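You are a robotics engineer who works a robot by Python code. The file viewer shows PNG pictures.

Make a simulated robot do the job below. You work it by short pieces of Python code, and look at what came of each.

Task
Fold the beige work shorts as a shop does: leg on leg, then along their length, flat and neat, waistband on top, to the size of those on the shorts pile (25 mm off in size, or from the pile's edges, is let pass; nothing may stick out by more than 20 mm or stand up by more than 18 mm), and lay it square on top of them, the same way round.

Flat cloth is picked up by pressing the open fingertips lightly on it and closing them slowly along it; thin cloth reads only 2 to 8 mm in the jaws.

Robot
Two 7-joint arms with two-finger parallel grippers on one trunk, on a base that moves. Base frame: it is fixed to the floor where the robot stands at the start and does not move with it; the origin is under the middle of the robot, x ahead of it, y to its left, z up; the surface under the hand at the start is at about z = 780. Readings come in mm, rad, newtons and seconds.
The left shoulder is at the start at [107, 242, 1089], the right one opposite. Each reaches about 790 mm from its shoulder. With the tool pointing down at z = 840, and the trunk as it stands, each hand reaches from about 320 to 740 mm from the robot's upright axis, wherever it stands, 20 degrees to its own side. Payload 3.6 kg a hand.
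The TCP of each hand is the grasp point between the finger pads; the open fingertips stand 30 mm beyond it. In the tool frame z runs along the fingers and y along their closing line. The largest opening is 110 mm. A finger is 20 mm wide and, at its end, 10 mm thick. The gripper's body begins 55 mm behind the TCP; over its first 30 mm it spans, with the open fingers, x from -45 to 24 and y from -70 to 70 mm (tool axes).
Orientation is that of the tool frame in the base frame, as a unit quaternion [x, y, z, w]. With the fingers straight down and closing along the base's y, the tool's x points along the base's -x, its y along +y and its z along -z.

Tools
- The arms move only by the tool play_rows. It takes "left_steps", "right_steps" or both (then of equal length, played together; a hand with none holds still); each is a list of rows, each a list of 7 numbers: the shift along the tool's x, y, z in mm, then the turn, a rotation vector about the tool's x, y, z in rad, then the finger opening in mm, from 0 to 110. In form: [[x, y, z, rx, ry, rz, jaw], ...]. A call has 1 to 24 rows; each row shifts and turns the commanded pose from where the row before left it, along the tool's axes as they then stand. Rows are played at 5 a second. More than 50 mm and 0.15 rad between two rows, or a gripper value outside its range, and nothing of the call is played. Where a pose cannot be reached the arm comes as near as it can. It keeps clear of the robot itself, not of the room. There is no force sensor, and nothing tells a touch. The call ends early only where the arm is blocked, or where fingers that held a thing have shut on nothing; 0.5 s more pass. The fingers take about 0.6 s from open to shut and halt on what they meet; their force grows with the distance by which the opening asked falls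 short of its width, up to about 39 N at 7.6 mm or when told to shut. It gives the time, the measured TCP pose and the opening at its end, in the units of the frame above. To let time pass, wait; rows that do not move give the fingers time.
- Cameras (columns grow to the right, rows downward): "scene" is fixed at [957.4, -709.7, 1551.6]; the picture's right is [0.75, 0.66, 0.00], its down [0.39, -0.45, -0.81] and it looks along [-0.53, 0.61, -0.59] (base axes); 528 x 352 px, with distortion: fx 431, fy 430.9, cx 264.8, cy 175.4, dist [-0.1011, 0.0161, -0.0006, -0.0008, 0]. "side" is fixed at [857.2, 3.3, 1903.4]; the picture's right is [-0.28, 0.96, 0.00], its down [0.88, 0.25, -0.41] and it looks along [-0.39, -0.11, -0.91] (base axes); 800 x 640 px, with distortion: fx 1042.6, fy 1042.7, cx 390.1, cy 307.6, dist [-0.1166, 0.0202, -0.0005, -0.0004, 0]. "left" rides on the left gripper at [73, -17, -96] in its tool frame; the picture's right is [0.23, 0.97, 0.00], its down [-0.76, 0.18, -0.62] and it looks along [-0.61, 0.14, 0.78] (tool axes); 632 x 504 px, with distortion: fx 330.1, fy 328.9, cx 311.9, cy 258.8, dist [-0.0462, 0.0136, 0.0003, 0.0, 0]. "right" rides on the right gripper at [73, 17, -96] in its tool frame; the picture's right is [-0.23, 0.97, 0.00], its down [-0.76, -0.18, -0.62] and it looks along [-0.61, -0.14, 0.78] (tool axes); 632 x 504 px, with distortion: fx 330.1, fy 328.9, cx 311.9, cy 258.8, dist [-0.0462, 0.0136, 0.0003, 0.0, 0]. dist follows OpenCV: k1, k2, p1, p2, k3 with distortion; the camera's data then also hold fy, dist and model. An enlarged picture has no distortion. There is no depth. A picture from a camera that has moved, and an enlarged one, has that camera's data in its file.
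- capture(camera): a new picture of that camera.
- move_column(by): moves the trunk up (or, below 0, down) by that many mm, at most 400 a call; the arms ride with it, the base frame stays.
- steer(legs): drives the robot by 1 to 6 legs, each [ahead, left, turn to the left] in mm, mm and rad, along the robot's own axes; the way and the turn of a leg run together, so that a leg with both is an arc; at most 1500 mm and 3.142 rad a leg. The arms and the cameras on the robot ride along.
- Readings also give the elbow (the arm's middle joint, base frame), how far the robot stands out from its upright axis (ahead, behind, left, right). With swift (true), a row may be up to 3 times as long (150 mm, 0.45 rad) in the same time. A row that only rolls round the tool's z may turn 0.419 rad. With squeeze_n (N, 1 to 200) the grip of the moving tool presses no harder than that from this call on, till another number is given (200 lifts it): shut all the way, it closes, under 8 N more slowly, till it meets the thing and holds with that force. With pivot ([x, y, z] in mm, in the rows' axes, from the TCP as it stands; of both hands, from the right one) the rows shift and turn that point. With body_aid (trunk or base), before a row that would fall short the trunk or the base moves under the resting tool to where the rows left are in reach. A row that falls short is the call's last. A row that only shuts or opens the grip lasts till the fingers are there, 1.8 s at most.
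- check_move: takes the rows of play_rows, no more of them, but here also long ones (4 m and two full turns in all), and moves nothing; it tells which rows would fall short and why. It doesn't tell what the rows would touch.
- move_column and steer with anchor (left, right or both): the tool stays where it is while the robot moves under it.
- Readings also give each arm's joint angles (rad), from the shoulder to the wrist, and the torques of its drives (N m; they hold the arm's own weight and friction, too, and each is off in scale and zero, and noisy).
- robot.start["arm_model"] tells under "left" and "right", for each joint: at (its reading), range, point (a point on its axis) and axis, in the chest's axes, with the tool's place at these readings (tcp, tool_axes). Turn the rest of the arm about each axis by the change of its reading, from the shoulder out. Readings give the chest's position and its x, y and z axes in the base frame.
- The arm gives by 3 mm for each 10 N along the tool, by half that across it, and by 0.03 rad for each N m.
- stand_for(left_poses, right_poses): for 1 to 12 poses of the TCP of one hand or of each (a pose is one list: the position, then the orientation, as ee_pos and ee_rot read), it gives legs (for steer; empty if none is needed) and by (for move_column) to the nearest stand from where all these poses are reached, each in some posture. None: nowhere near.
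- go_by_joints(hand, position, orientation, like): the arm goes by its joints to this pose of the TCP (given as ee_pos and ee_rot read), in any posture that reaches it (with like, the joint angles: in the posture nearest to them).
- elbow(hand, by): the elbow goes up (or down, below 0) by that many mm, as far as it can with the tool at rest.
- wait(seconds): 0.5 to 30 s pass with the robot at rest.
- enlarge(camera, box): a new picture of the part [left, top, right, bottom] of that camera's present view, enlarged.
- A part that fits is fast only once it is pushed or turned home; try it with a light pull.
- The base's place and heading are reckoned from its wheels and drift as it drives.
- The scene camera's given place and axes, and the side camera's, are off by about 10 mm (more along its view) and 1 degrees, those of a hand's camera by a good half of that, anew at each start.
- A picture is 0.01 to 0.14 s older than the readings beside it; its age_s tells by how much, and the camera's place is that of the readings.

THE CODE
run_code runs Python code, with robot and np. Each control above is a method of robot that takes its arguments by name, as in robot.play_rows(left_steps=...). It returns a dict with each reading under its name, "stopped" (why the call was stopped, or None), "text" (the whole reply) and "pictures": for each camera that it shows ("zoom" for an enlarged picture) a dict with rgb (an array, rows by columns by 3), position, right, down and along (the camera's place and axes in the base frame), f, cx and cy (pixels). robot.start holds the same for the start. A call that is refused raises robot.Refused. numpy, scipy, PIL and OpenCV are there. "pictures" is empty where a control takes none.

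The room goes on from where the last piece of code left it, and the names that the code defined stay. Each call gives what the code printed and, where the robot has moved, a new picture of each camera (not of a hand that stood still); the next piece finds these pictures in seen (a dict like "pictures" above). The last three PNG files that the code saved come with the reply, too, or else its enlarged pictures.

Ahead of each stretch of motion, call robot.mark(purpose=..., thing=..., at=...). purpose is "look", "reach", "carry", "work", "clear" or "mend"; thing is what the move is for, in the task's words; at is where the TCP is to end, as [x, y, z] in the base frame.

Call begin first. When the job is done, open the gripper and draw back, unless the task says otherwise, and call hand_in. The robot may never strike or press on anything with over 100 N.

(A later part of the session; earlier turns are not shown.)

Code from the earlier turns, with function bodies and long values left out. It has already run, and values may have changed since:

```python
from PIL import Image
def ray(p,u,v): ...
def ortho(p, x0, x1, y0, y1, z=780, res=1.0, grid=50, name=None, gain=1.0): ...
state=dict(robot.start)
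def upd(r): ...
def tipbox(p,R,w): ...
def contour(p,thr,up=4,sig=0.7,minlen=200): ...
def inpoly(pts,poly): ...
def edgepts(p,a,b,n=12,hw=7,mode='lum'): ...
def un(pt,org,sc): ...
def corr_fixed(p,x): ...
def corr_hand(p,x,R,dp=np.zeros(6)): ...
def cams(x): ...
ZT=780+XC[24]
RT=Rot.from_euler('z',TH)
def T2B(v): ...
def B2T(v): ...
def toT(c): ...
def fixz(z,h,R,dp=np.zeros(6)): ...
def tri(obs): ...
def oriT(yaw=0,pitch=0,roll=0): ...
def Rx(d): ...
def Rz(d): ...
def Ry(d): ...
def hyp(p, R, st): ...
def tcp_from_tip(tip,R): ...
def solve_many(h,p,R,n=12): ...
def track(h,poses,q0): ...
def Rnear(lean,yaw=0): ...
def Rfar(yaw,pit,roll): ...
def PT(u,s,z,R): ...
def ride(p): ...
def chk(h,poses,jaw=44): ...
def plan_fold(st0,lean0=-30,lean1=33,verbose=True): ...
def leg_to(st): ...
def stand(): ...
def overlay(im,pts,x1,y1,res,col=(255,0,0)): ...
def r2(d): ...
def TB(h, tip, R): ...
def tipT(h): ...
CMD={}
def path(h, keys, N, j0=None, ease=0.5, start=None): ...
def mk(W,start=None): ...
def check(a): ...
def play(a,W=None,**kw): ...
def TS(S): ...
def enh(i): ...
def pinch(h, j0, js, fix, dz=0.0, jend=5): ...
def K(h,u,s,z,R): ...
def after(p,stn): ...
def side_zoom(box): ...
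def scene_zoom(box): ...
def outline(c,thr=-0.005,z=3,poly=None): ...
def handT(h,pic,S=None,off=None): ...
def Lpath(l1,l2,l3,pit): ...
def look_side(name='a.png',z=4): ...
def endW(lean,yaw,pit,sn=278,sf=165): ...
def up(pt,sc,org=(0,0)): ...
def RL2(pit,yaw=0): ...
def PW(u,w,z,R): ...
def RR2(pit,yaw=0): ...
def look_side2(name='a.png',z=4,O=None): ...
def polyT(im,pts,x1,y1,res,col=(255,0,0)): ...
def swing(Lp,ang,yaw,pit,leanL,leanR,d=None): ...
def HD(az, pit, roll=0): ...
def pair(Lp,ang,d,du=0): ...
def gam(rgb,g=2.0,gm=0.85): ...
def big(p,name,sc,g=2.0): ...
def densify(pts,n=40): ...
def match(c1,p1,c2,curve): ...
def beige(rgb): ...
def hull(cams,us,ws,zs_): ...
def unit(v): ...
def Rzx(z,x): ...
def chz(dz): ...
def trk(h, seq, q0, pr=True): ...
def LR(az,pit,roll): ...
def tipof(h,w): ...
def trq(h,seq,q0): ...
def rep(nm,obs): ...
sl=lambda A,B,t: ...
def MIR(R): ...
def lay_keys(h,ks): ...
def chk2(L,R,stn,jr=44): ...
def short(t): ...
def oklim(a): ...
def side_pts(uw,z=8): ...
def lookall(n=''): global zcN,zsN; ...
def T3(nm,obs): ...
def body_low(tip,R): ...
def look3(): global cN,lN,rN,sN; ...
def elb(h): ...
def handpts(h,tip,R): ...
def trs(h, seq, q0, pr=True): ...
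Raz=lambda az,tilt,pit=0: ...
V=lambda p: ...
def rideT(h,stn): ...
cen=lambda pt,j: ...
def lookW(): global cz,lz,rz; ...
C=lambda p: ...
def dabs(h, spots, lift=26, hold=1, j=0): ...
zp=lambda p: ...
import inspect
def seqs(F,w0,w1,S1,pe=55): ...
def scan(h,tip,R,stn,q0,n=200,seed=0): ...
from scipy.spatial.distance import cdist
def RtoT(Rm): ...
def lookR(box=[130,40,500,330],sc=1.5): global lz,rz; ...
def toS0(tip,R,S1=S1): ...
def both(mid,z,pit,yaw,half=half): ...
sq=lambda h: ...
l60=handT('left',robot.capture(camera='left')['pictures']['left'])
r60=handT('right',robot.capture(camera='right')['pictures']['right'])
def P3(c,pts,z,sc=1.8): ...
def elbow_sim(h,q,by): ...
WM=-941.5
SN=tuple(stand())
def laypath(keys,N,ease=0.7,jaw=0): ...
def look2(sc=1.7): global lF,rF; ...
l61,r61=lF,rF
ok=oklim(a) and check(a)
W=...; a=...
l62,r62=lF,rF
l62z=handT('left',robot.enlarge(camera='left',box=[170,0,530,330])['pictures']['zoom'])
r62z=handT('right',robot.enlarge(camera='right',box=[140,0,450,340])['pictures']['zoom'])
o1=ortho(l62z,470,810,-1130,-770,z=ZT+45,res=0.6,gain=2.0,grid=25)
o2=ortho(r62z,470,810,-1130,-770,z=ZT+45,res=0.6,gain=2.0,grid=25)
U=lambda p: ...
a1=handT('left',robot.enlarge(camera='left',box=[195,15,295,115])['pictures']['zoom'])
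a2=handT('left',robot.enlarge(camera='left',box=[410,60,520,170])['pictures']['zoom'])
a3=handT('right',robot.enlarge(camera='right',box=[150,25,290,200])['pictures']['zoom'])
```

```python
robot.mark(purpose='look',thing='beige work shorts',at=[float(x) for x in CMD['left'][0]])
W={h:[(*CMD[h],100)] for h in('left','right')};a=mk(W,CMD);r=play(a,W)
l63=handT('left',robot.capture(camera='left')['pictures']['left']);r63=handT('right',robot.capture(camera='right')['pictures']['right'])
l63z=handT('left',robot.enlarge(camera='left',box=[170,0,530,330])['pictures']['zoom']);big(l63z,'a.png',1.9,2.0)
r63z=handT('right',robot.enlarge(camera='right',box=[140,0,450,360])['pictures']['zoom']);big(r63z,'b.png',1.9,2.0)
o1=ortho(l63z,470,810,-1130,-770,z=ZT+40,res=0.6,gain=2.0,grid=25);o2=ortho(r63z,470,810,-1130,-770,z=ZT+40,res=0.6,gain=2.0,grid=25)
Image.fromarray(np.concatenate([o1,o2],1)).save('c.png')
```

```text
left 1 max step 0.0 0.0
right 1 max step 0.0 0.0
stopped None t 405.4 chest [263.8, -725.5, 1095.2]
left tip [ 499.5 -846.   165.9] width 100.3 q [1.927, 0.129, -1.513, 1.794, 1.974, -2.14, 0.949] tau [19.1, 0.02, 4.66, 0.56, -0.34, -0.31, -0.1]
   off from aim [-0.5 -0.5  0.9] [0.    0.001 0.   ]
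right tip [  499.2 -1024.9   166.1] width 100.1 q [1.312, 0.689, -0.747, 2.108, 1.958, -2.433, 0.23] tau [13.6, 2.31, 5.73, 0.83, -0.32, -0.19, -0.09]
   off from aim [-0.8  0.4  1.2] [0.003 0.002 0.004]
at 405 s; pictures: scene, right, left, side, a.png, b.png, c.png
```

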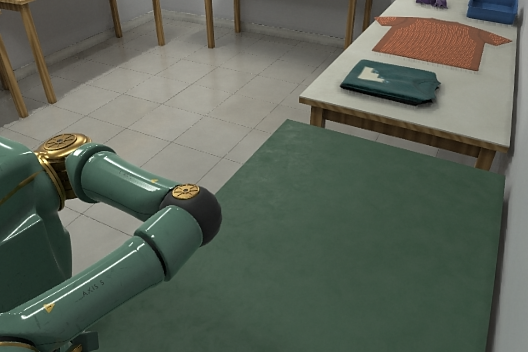

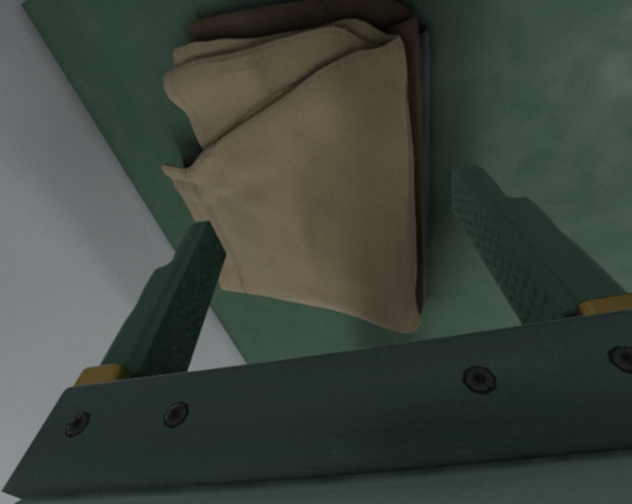

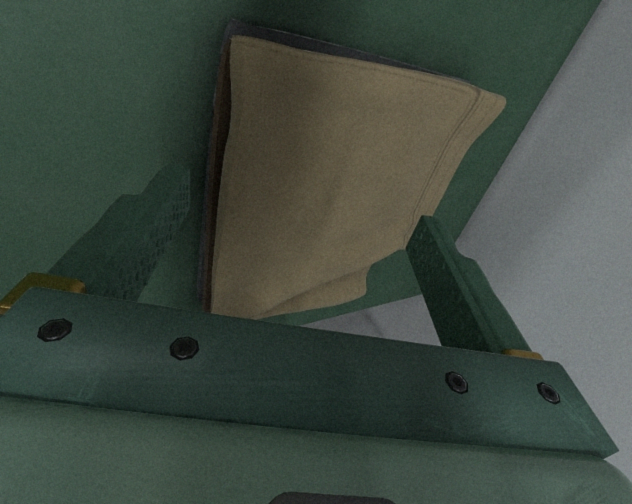

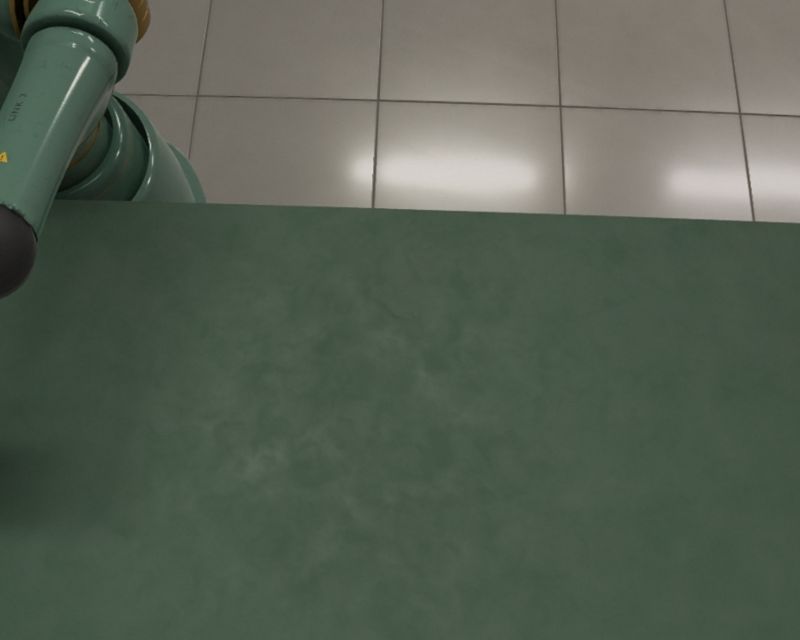

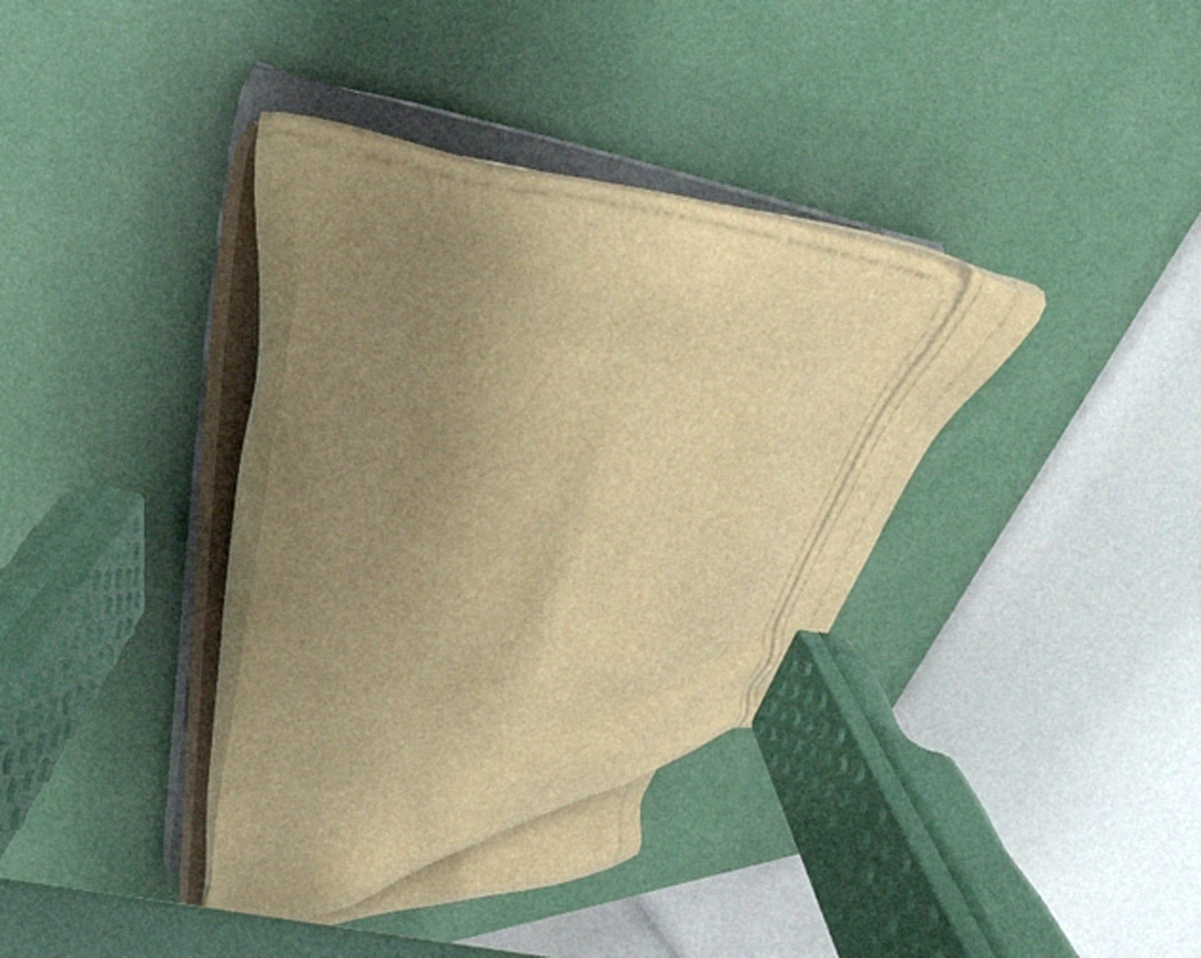

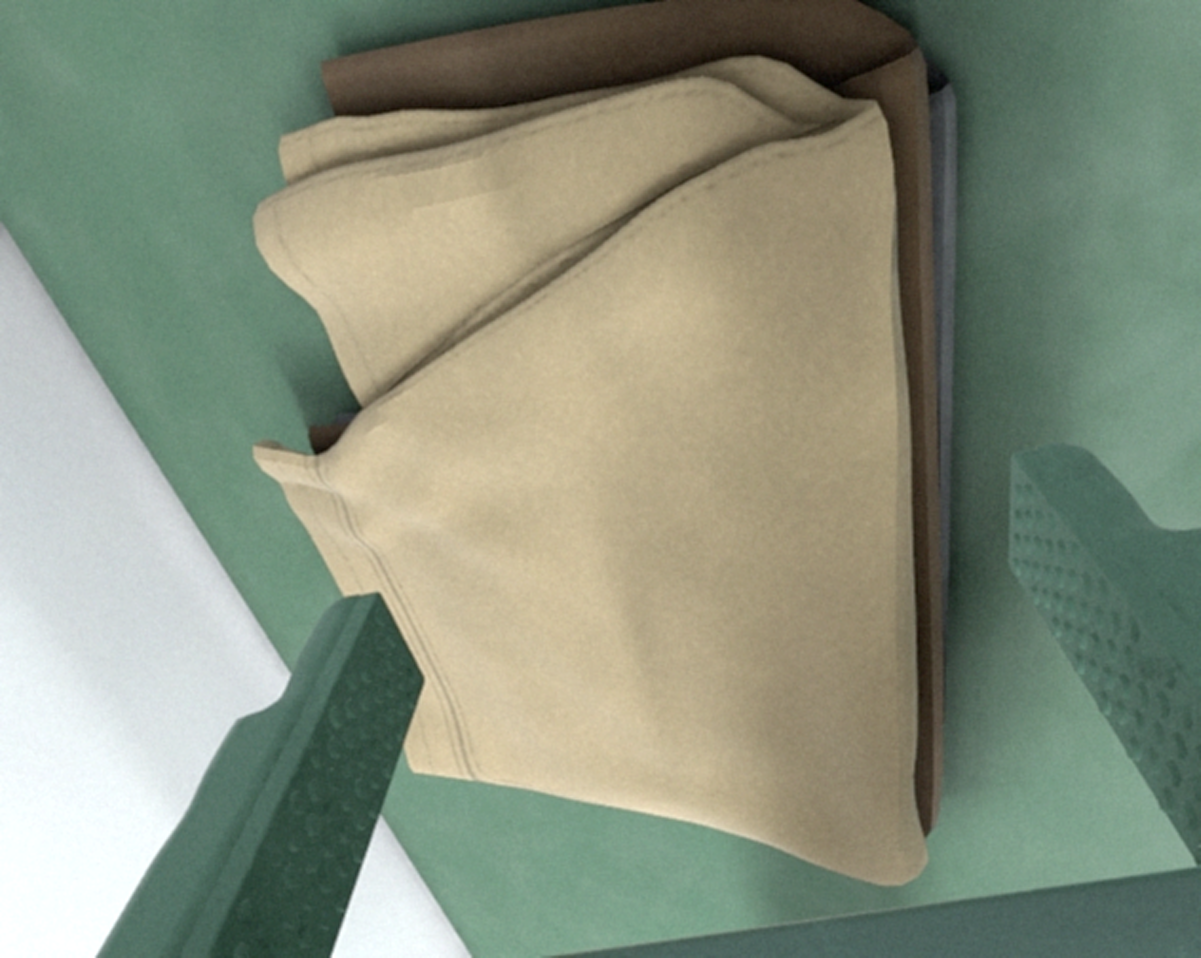

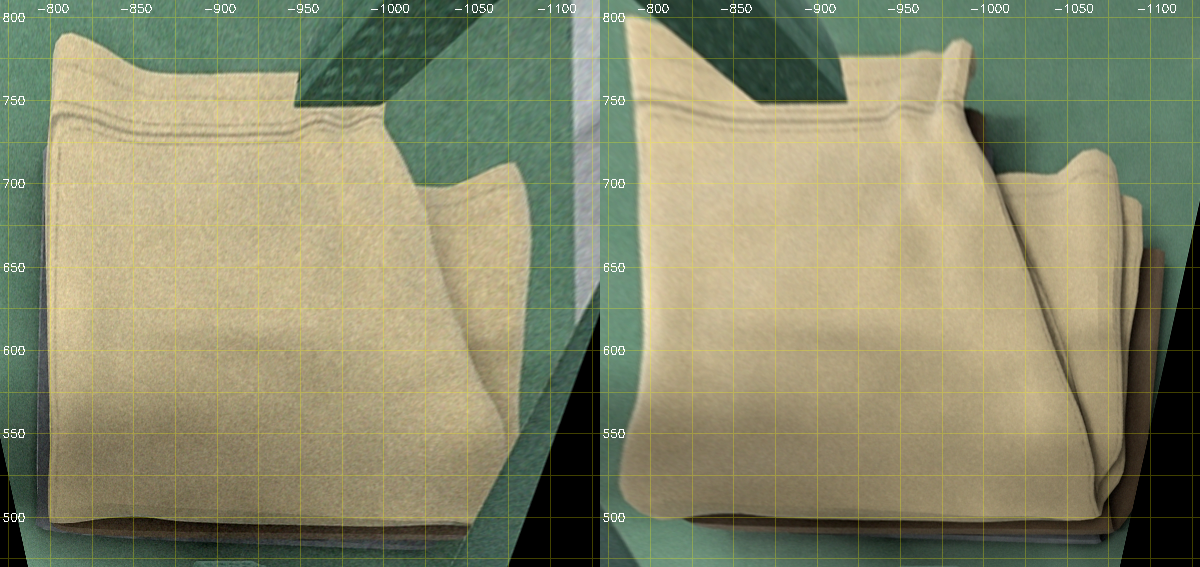

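```python
def press_path(h,spot,R,j,N,via=None,up_=34):
    u,w,z=spot
    ks=([] if via is None else via)+[(1,*TB(h,(u,w,z+up_),R),j)]
    Wp=path(h,ks,N,ease=0.45,start=CMD[h])
    return Wp+[(*TB(h,(u,w,z+d),R),j) for d in(22,12,5,0,0)]
W={'left':press_path('left',(516,-810,34),RL2(0),12,8),'right':press_path('right',(686,-1067,27),RR2(24),0,8)}
a=mk(W,CMD)
for h in W: _=trs(h,[(str(i),tipof(h,W[h][i]),RT.inv()*W[h][i][1],SN) for i in(3,7,12)],state[h+'_joint angles'])
if oklim(a) and check(a):
    robot.mark(purpose='work',thing='beige work shorts',at=[float(x) for x in W['left'][-1][0]])
    r=play(a,W);print(elb('left').round(),elb('right').round(),r['stands out'])
    lookR([130,30,500,330],1.6)
```

```text
left 13 max step 16.2 0.073
right 13 max step 33.8 0.008
3       [ 1.83  0.2  -1.52  1.68  2.02 -2.01  0.72] worst 0 elbow [ 447. -548.  313.] wrist [ 456. -837.  329.]
7       [ 1.72  0.23 -1.51  1.51  2.12 -1.96  0.5 ] worst 0 elbow [ 446. -538.  281.] wrist [ 515. -819.  287.]
12      [ 1.65  0.22 -1.53  1.49  2.02 -1.91  0.46] worst 0 elbow [ 443. -538.  259.] wrist [ 515. -819.  253.]
3       [ 1.3   0.57 -0.8   1.68  1.58 -2.08 -0.26] worst 0 elbow [  282. -1197.   192.] wrist [  501. -1051.   313.]
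7       [ 1.4   0.36 -0.84  1.08  1.33 -1.73 -0.72] worst 0 elbow [  324. -1141.   204.] wrist [  599. -1072.   264.]
12      [ 1.35  0.35 -0.86  1.05  1.28 -1.64 -0.77] worst 0 elbow [  320. -1138.   191.] wrist [  599. -1072.   230.]
every row is in reach
stopped None t 408.2 chest [261.2, -725.1, 1094.8]
left tip [ 514.5 -809.8   39.6] width 12.2 q [1.595, 0.22, -1.433, 1.497, 2.019, -2.014, 0.506] tau [15.82, -0.26, 2.39, 1.86, 0.11, 0.09, -0.07]
   off from aim [-1.6  0.2  5.6] [ 0.    -0.003 -0.004]
right tip [  685.2 -1065.6    41.7] width 0.0 q [1.274, 0.267, -0.6, 1.077, 1.14, -1.772, -0.803] tau [3.11, 0.09, -1.0, -2.45, 0.71, -1.09, -0.06]
   off from aim [-1.2  1.3 14.5] [ 0.009 -0.015  0.   ]
[ 441. -540.  243.] [  319. -1119.   171.] [760.0, 300.0, 340.0, 380.0]
at 408 s; pictures: scene, right, left, side, a.png, b.png
```

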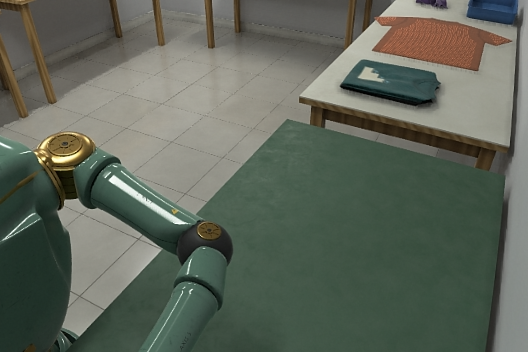

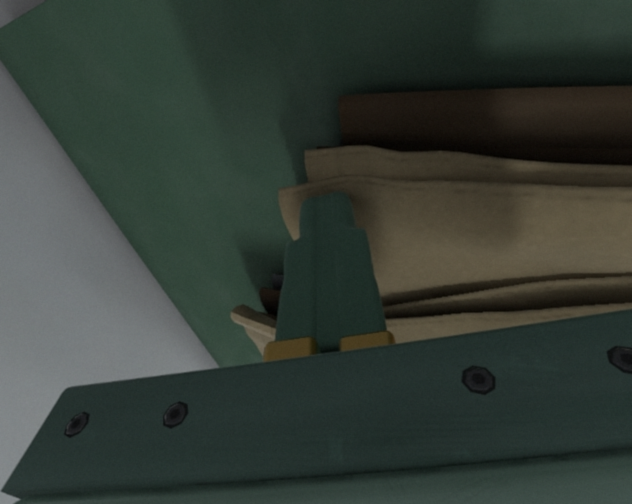

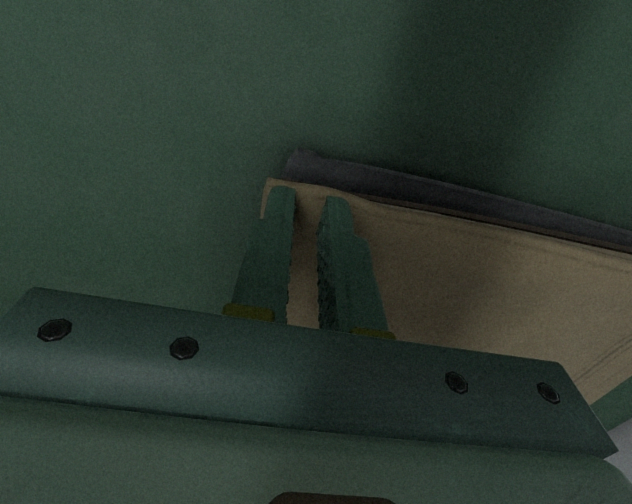

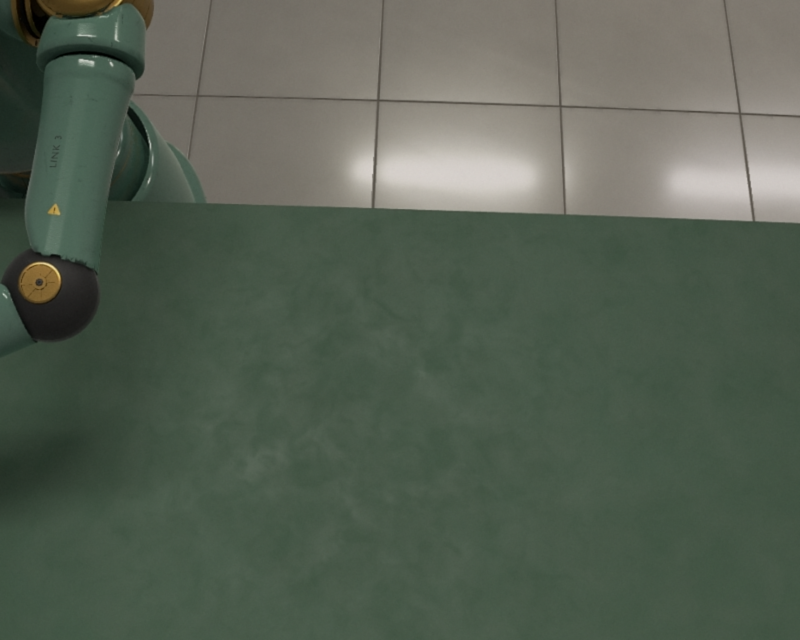

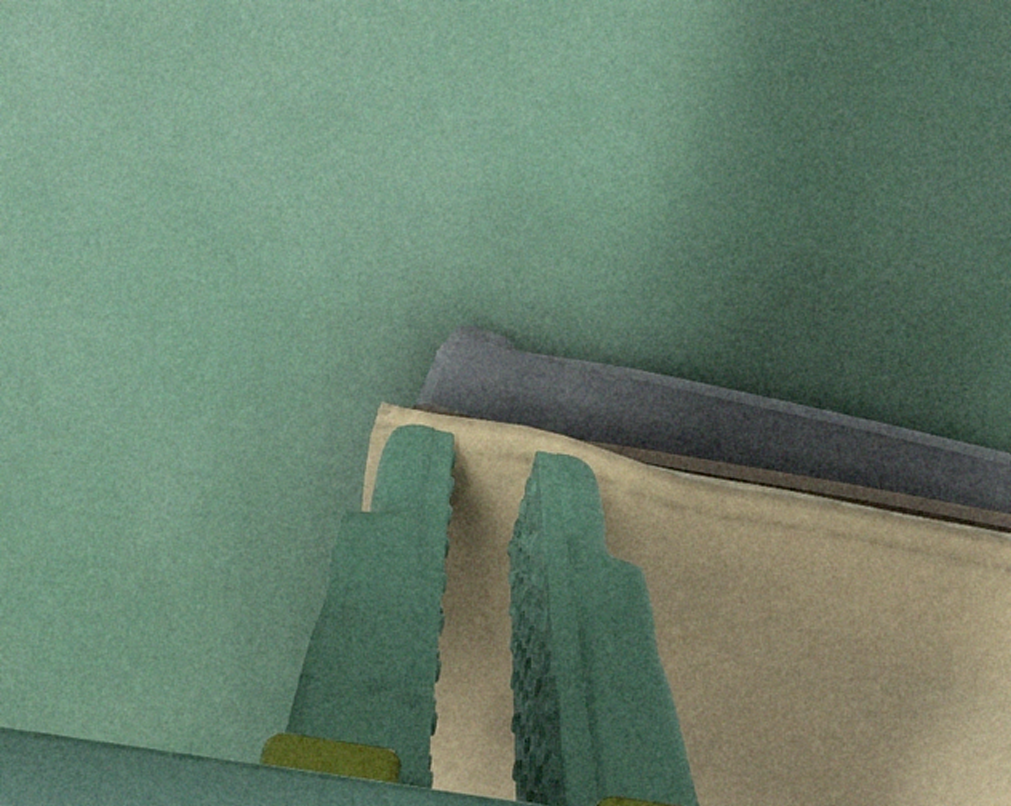

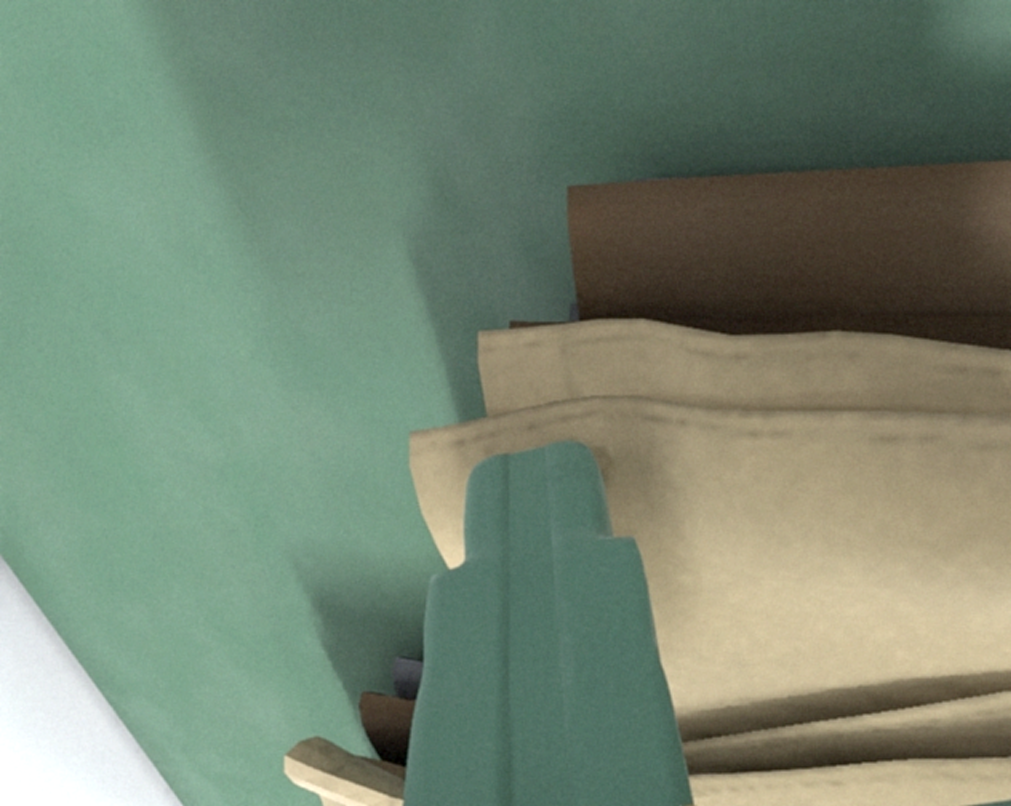

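```python
def hop(h,spot,R,j,N,zc):
    t0=tipof(h,CMD[h]);R0_=RT.inv()*CMD[h][1];j0=CMD[h+'j']
    first=[(*TB(h,(t0[0],t0[1],zz),R0_),j0) for zz in(46,60)]
    u,w,z=spot
    ks=[(0.3,*TB(h,(t0[0]+(u-t0[0])*0.22,t0[1]+(w-t0[1])*0.22,zc),sl(R0_,R,0.28)),j0),(0.7,*TB(h,(t0[0]+(u-t0[0])*0.8,t0[1]+(w-t0[1])*0.8,zc+3),sl(R0_,R,0.78)),j),(1,*TB(h,(u,w,z+32),R),j)]
    return first+path(h,ks,N,j0=j0,ease=0.2,start=first[-1][:2])+[(*TB(h,(u,w,z+d),R),j) for d in(20,11,4,0,0)]
W={'left':hop('left',(757,-812,37.5),RL2(39),0,10,80),'right':hop('right',(759,-985,41),RR2(37),0,10,80)}
a=mk(W,CMD)
for h in W: _=trs(h,[(str(i),tipof(h,W[h][i]),RT.inv()*W[h][i][1],SN) for i in(4,8,11,16)],state[h+'_joint angles'])
gap=min(cdist(handpts('left',tipof('left',l),RT.inv()*l[1]),handpts('right',tipof('right',r_),RT.inv()*r_[1])).min() for l,r_ in zip(W['left'],W['right']));print('gap',gap)
if oklim(a) and check(a):
    robot.mark(purpose='work',thing='beige work shorts',at=[float(x) for x in W['left'][-1][0]])
    r=play(a,W);print(elb('left').round(),elb('right').round(),r['stands out'])
    lookR([130,30,500,330],1.6)
```

```text
left 17 max step 38.9 0.101
right 17 max step 19.0 0.034
4       [ 1.69  0.21 -1.45  1.45  1.92 -1.98  0.46] worst 0 elbow [ 443. -542.  274.] wrist [ 524. -819.  295.]
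8       [ 1.65  0.09 -1.4   1.03  1.36 -1.63  0.03] worst 0 elbow [ 437. -580.  263.] wrist [ 599. -820.  270.]
11      [ 1.62  0.03 -1.43  0.85  1.14 -1.41 -0.07] worst 0 elbow [ 432. -599.  253.] wrist [ 618. -821.  240.]
16      [ 1.57  0.01 -1.44  0.8   1.08 -1.34 -0.09] worst 0 elbow [ 428. -604.  237.] wrist [ 618. -821.  208.]
4       [ 1.35  0.24 -0.62  1.06  1.14 -1.79 -0.77] worst 0 elbow [  330. -1109.   192.] wrist [  602. -1056.   276.]
8       [ 1.42  0.11 -0.72  0.87  0.99 -1.51 -0.83] worst 0 elbow [  348. -1071.   210.] wrist [  624. -1005.   266.]
11      [ 1.43  0.08 -0.76  0.8   0.93 -1.38 -0.85] worst 0 elbow [  350. -1059.   211.] wrist [ 629. -990.  250.]
16      [ 1.4   0.07 -0.79  0.75  0.9  -1.28 -0.88] worst 0 elbow [  348. -1056.   201.] wrist [ 629. -990.  218.]
gap 83.26986392680575
every row is in reach
stopped None t 411.9 chest [262.8, -725.4, 1095.0]
left tip [ 756.4 -812.4   43.3] width 0.0 q [1.566, 0.031, -1.41, 0.86, 1.066, -1.368, -0.068] tau [16.09, -0.71, 1.75, 1.9, 0.52, -0.01, -0.12]
   off from aim [-0.8 -0.2  5.7] [-0.002 -0.007 -0.005]
right tip [ 758.7 -984.    45.3] width 0.0 q [1.375, 0.063, -0.721, 0.792, 0.86, -1.323, -0.883] tau [16.73, -1.14, 2.46, 3.49, 0.07, -0.09, -0.04]
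   off from aim [-0.4  0.8  4.2] [ 0.006 -0.003  0.002]
[ 432. -598.  234.] [  347. -1055.   195.] [800.0, 300.0, 300.0, 320.0]
at 412 s; pictures: scene, right, left, side, a.png, b.png
```

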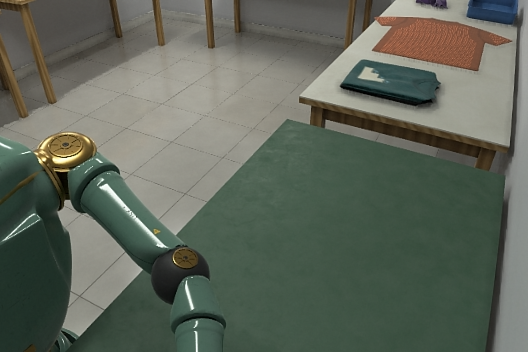

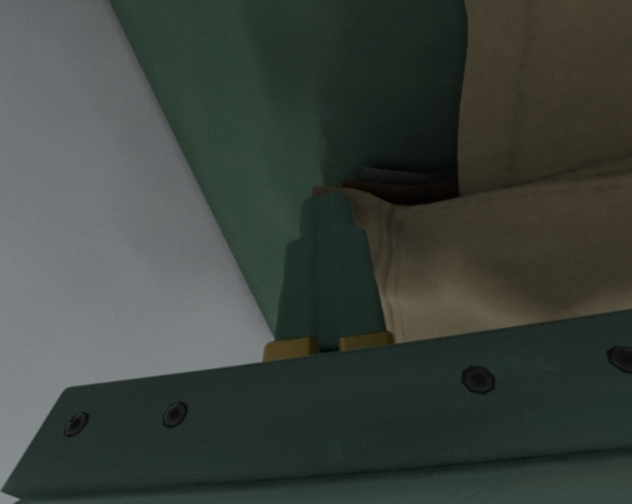

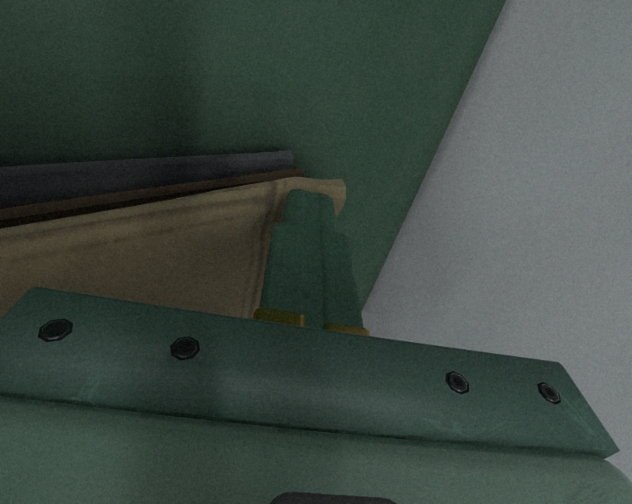

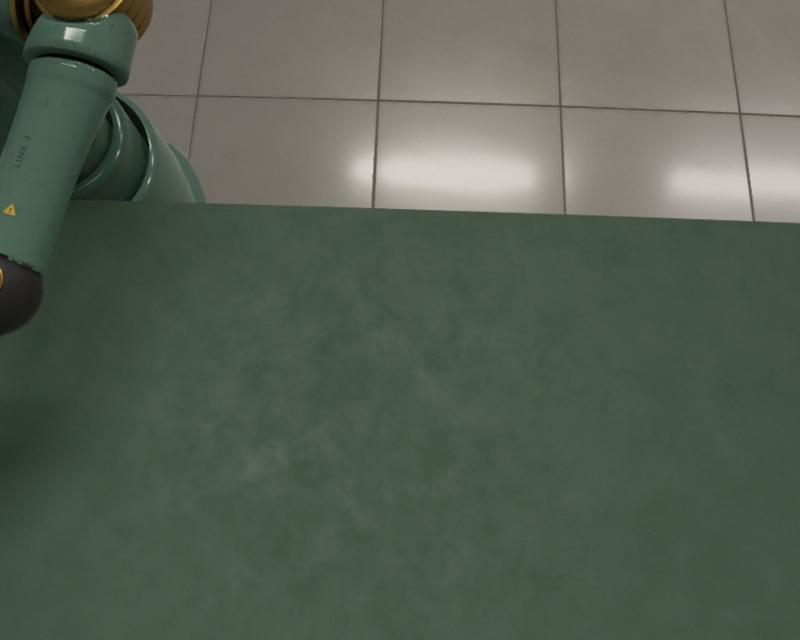

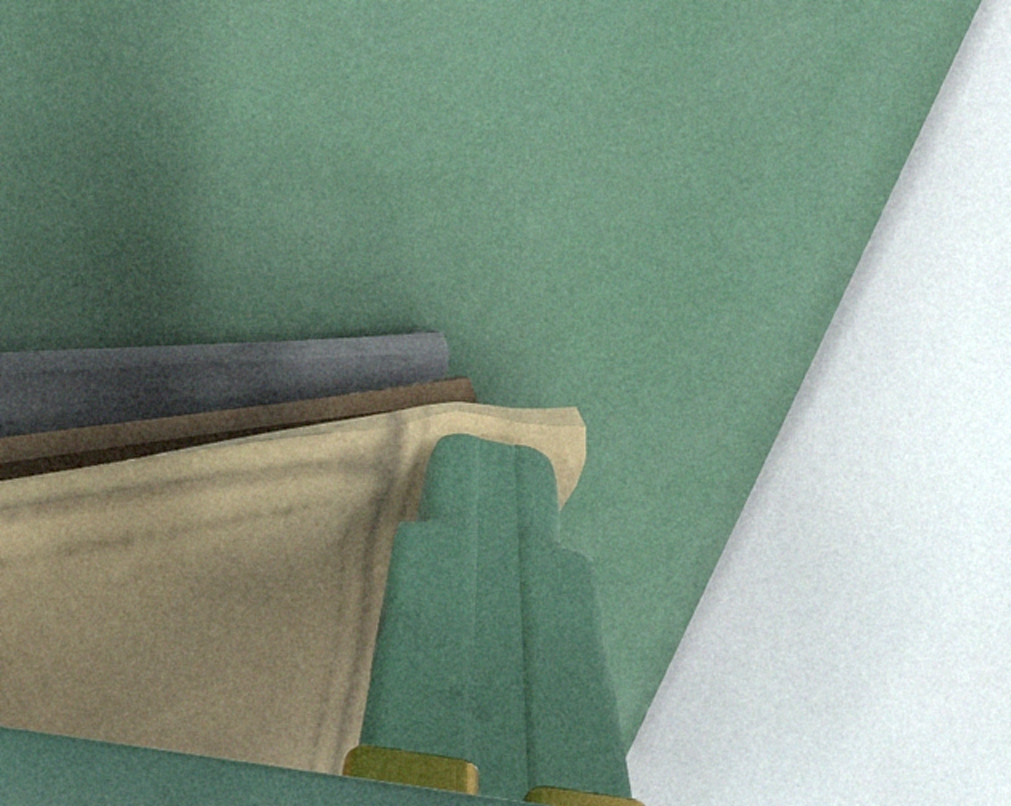

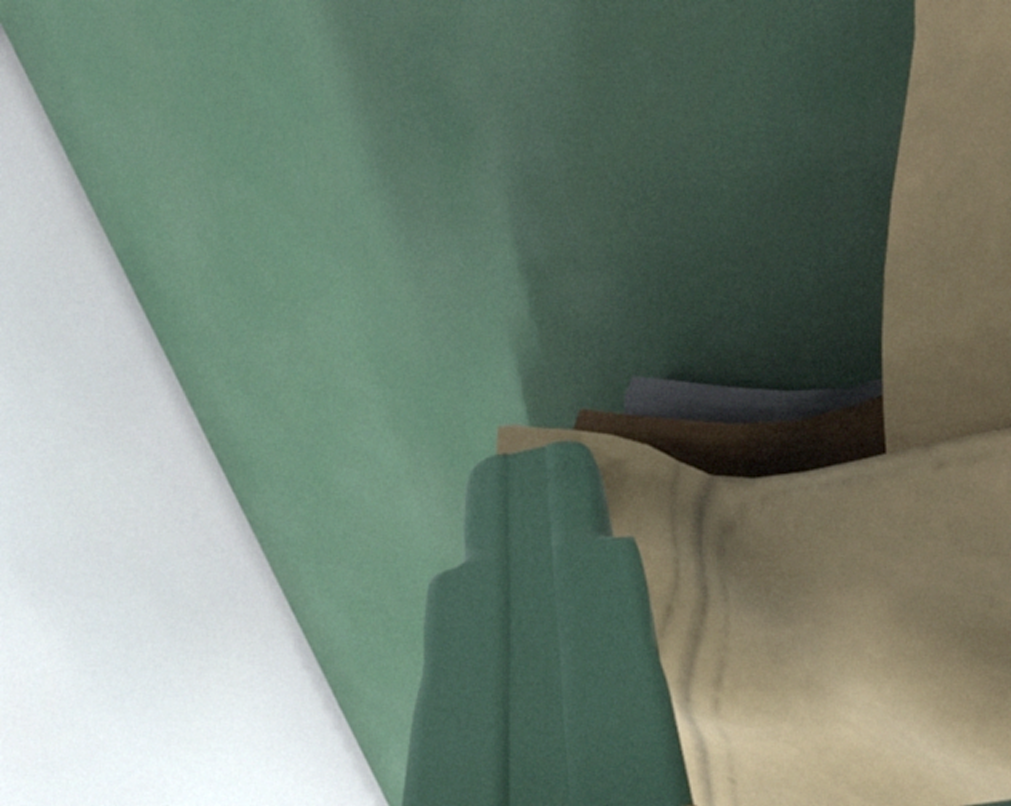

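```python
W={}
for h,F,wE in(('left',RL2,-845.5),('right',RR2,-1025.4)):
    t0=tipof(h,CMD[h]);R0_=RT.inv()*CMD[h][1]
    first=[(*TB(h,(t0[0],t0[1],zz),R0_),0) for zz in(50,66)]
    W[h]=first+path(h,[(0.3,*TB(h,(t0[0]-35,t0[1]+(wE-t0[1])*0.15,112),F(35)),25),(1,*TB(h,(500,wE,165),F(27)),100)],12,j0=0,ease=0.45,start=first[-1][:2])
a=mk(W,CMD)
for h in W: _=trs(h,[(str(i),tipof(h,W[h][i]),RT.inv()*W[h][i][1],SN) for i in(4,8,13)],state[h+'_joint angles'])
if oklim(a) and check(a):
    robot.mark(purpose='clear',thing='beige work shorts',at=[float(x) for x in W['left'][-1][0]])
    r=play(a,W);print(elb('left').round(),elb('right').round(),r['stands out'])
    l64z=handT('left',robot.enlarge(camera='left',box=[170,0,530,330])['pictures']['zoom']);big(l64z,'a.png',1.9,2.0)
    r64z=handT('right',robot.enlarge(camera='right',box=[140,0,450,360])['pictures']['zoom']);big(r64z,'b.png',1.9,2.0)
    o1=ortho(l64z,470,810,-1130,-770,z=ZT+40,res=0.6,gain=2.0,grid=25);o2=ortho(r64z,470,810,-1130,-770,z=ZT+40,res=0.6,gain=2.0,grid=25)
    Image.fromarray(np.concatenate([o1,o2],1)).save('c.png')
```

```text
left 14 max step 34.1 0.022
right 14 max step 34.5 0.021
4       [ 1.63  0.06 -1.33  0.98  1.22 -1.6  -0.01] worst 0 elbow [ 437. -589.  258.] wrist [ 606. -824.  275.]
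8       [ 1.7   0.14 -1.33  1.38  1.54 -2.    0.39] worst 0 elbow [ 443. -564.  279.] wrist [ 529. -836.  329.]
13      [ 1.97  0.13 -1.56  1.79  1.97 -2.07  0.92] worst 0 elbow [ 440. -568.  356.] wrist [ 399. -854.  360.]
4       [ 1.39  0.13 -0.7   1.    0.98 -1.59 -0.75] worst 0 elbow [  346. -1075.   201.] wrist [ 612. -994.  279.]
8       [ 1.31  0.33 -0.68  1.53  1.35 -2.09 -0.35] worst 0 elbow [  317. -1134.   183.] wrist [  532. -1008.   331.]
13      [ 1.46  0.79 -0.95  2.1   1.88 -2.18  0.14] worst 0 elbow [  252. -1247.   242.] wrist [  402. -1031.   363.]
every row is in reach
stopped None t 415.2 chest [264.3, -725.2, 1093.8]
left tip [ 499.8 -845.   165.9] width 99.9 q [1.885, 0.126, -1.466, 1.794, 1.99, -2.224, 0.981] tau [18.94, 0.21, 4.43, 0.74, -0.29, -0.26, -0.18]
   off from aim [-0.2  0.4  0.9] [ 0.003  0.001 -0.001]
right tip [  499.6 -1025.6   165.8] width 100.4 q [1.292, 0.675, -0.716, 2.114, 1.967, -2.47, 0.246] tau [14.19, 1.09, 5.7, 0.35, -0.25, -0.11, -0.14]
   off from aim [-0.5 -0.3  0.8] [ 0.005 -0.003  0.001]
[ 445. -571.  331.] [  261. -1224.   198.] [600.0, 300.0, 310.0, 500.0]
at 415 s; pictures: scene, right, left, side, a.png, b.png, c.png
```

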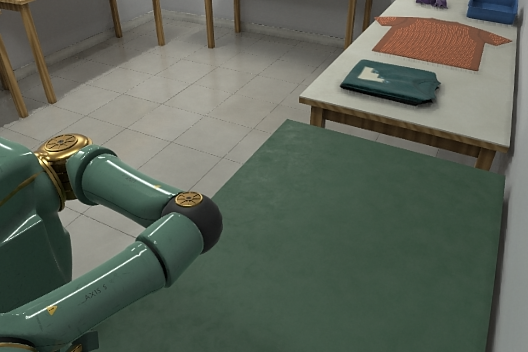

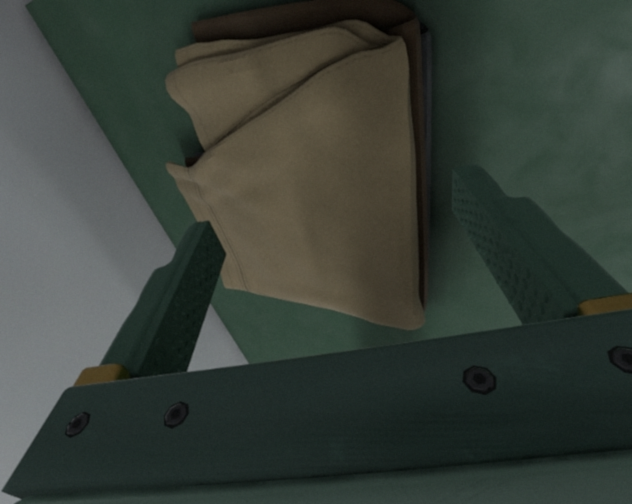

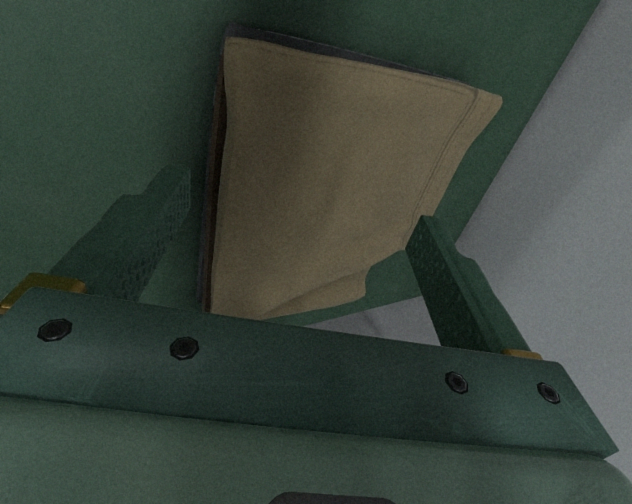

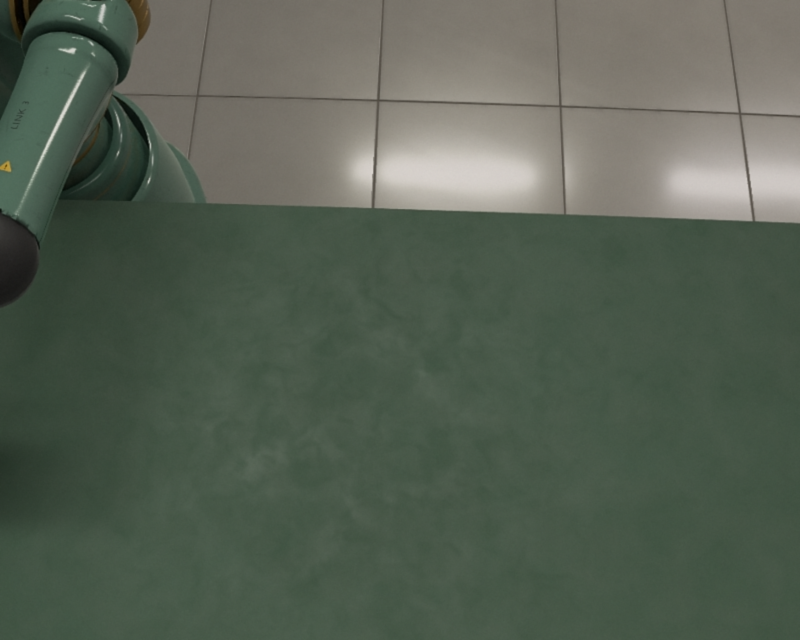

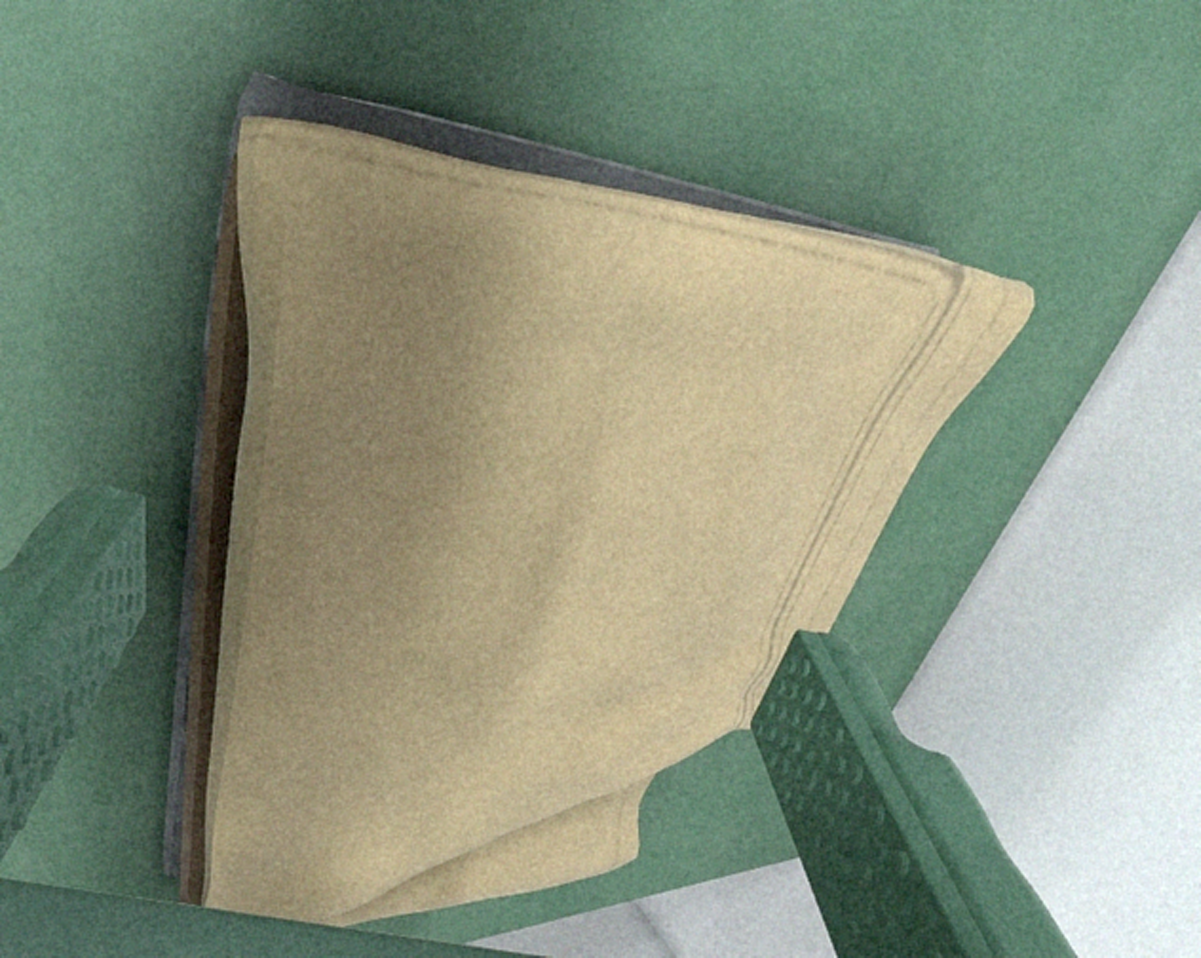

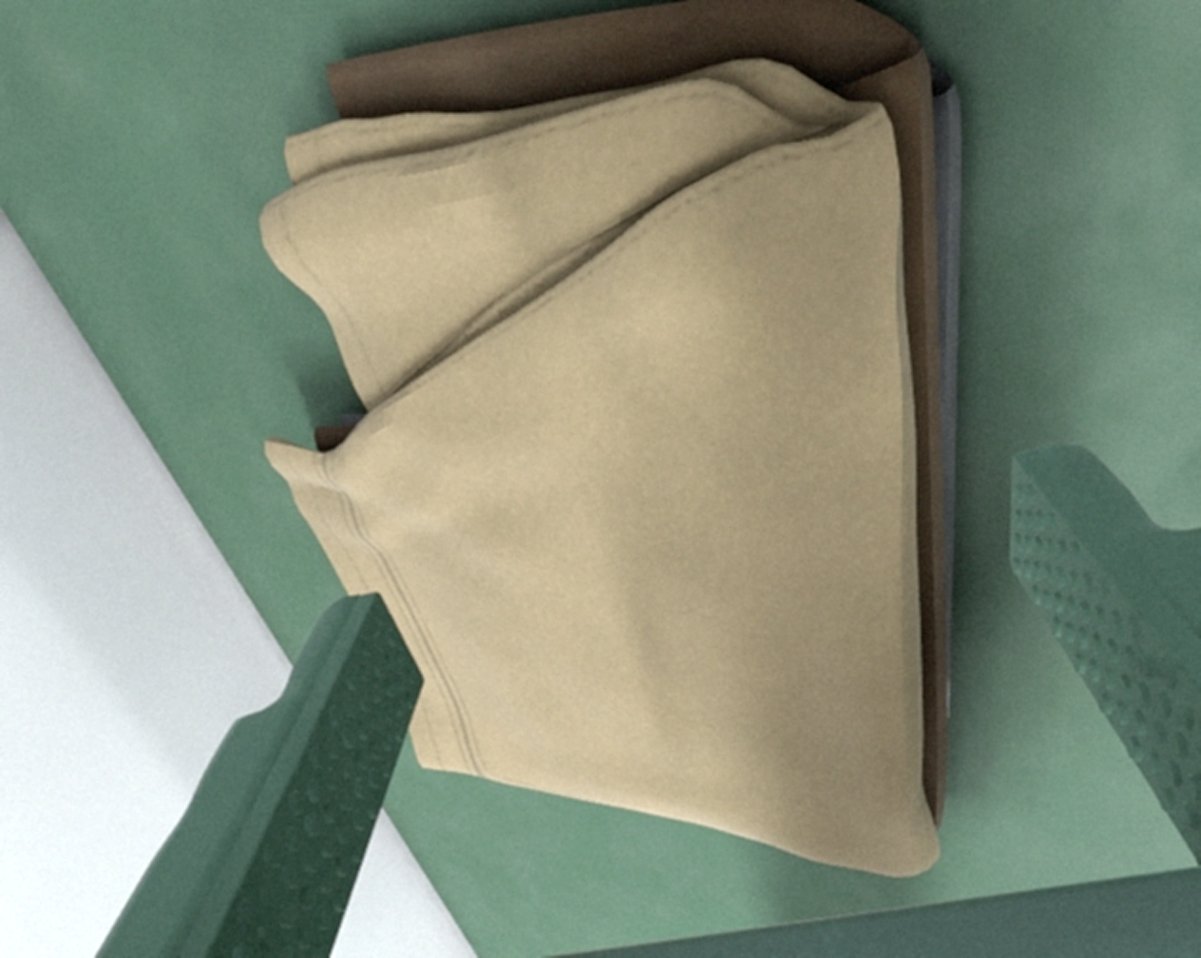

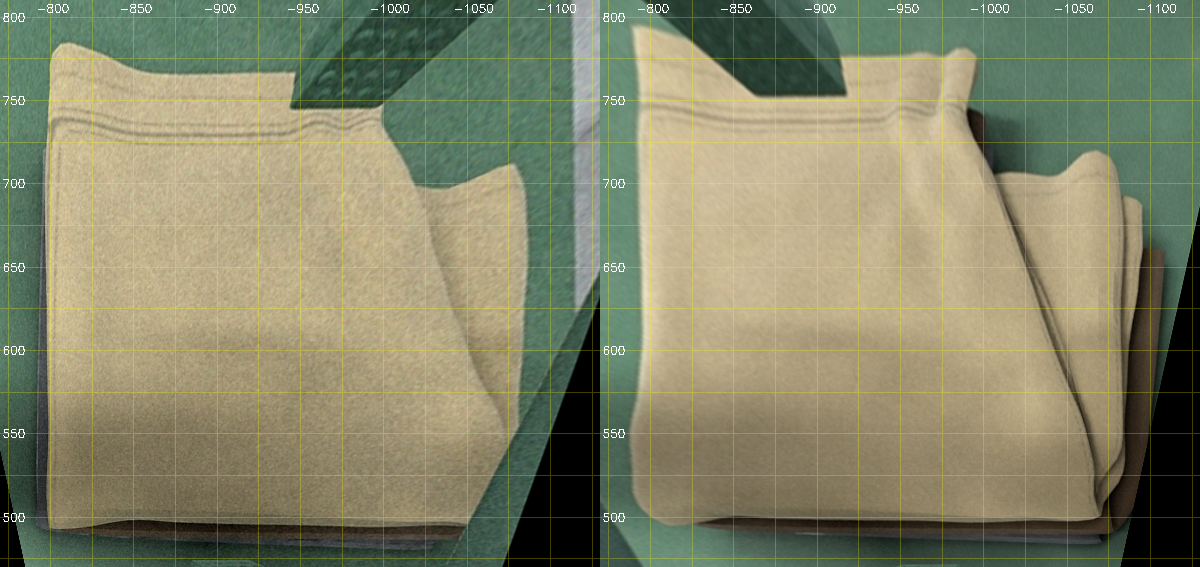

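```python
T3('table corner',[(l62z,U((805,851))),(r62,up((42,8),1.7))])
T3('waist left corner',[(l64z,U((1033,292))),(r64z,U((424,767)))])
T3('band seam end',[(l64z,U((742,729))),(r64z,U((325,452)))])
T3('hem arch',[(l64z,U((636,857))),(r64z,U((261,215)))])
T3('cross-fold left corner',[(l64z,U((243,118))),(r64z,U((938,858)))])
T3('crotch top',[(l64z,U((300,128))),(r64z,U((900,877)))])
print('near edge',P3(l64z,[(243,118),(248,380),(222,650),(208,900)],42,1.9).tolist(),P3(r64z,[(885,110),(912,400),(922,760)],42,1.9).tolist())
print('waist edge',P3(l64z,[(915,470),(850,590)],38,1.9).tolist(),P3(r64z,[(300,510),(345,590)],38,1.9).tolist())
print('left edge',P3(l64z,[(300,120),(600,185),(900,245)],40,1.9).tolist())
print('right edge',P3(r64z,[(287,138),(400,113),(760,59)],36,1.9).tolist(),'pile',P3(r64z,[(328,66),(680,2)],20,1.9).tolist())
pc2=robot.capture(camera='scene')['pictures']['scene']
Image.fromarray(np.concatenate([gam(robot.start['pictures']['scene']['rgb'],1.4),gam(pc2['rgb'],1.4)],1)).save('a.png')
```

```text
table corner [  937. -1177.    -3.] [1.5, 1.7]
waist left corner [ 776. -802.   46.] [5.3, 3.2]
band seam end [ 733. -993.   46.] [0.3, 0.4]
hem arch [  711. -1077.    41.] [0.7, 1.1]
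cross-fold left corner [ 497. -800.   33.] [2.5, 1.2]
crotch top [ 507. -799.   45.] [7.5, 3.7]
near edge [[493.0, -799.0, 42.0], [498.0, -853.0, 42.0], [496.0, -933.0, 42.0], [497.0, -1045.0, 42.0]] [[499.0, -1069.0, 42.0], [497.0, -1002.0, 42.0], [499.0, -866.0, 42.0]]
waist edge [[770.0, -871.0, 38.0], [769.0, -926.0, 38.0]] [[781.0, -960.0, 38.0], [780.0, -915.0, 38.0]]
left edge [[506.0, -798.0, 40.0], [586.0, -798.0, 40.0], [702.0, -797.0, 40.0]]
right edge [[691.0, -1095.0, 36.0], [642.0, -1093.0, 36.0], [530.0, -1083.0, 36.0]] pile [[678.0, -1109.0, 20.0], [555.0, -1098.0, 20.0]]
at 415 s; pictures: a.png
```

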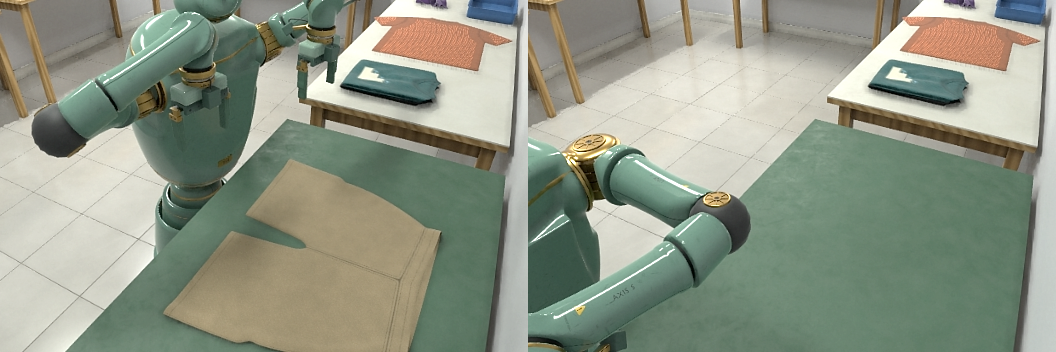

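Request:
hand_in()

```text
Handed in.
```

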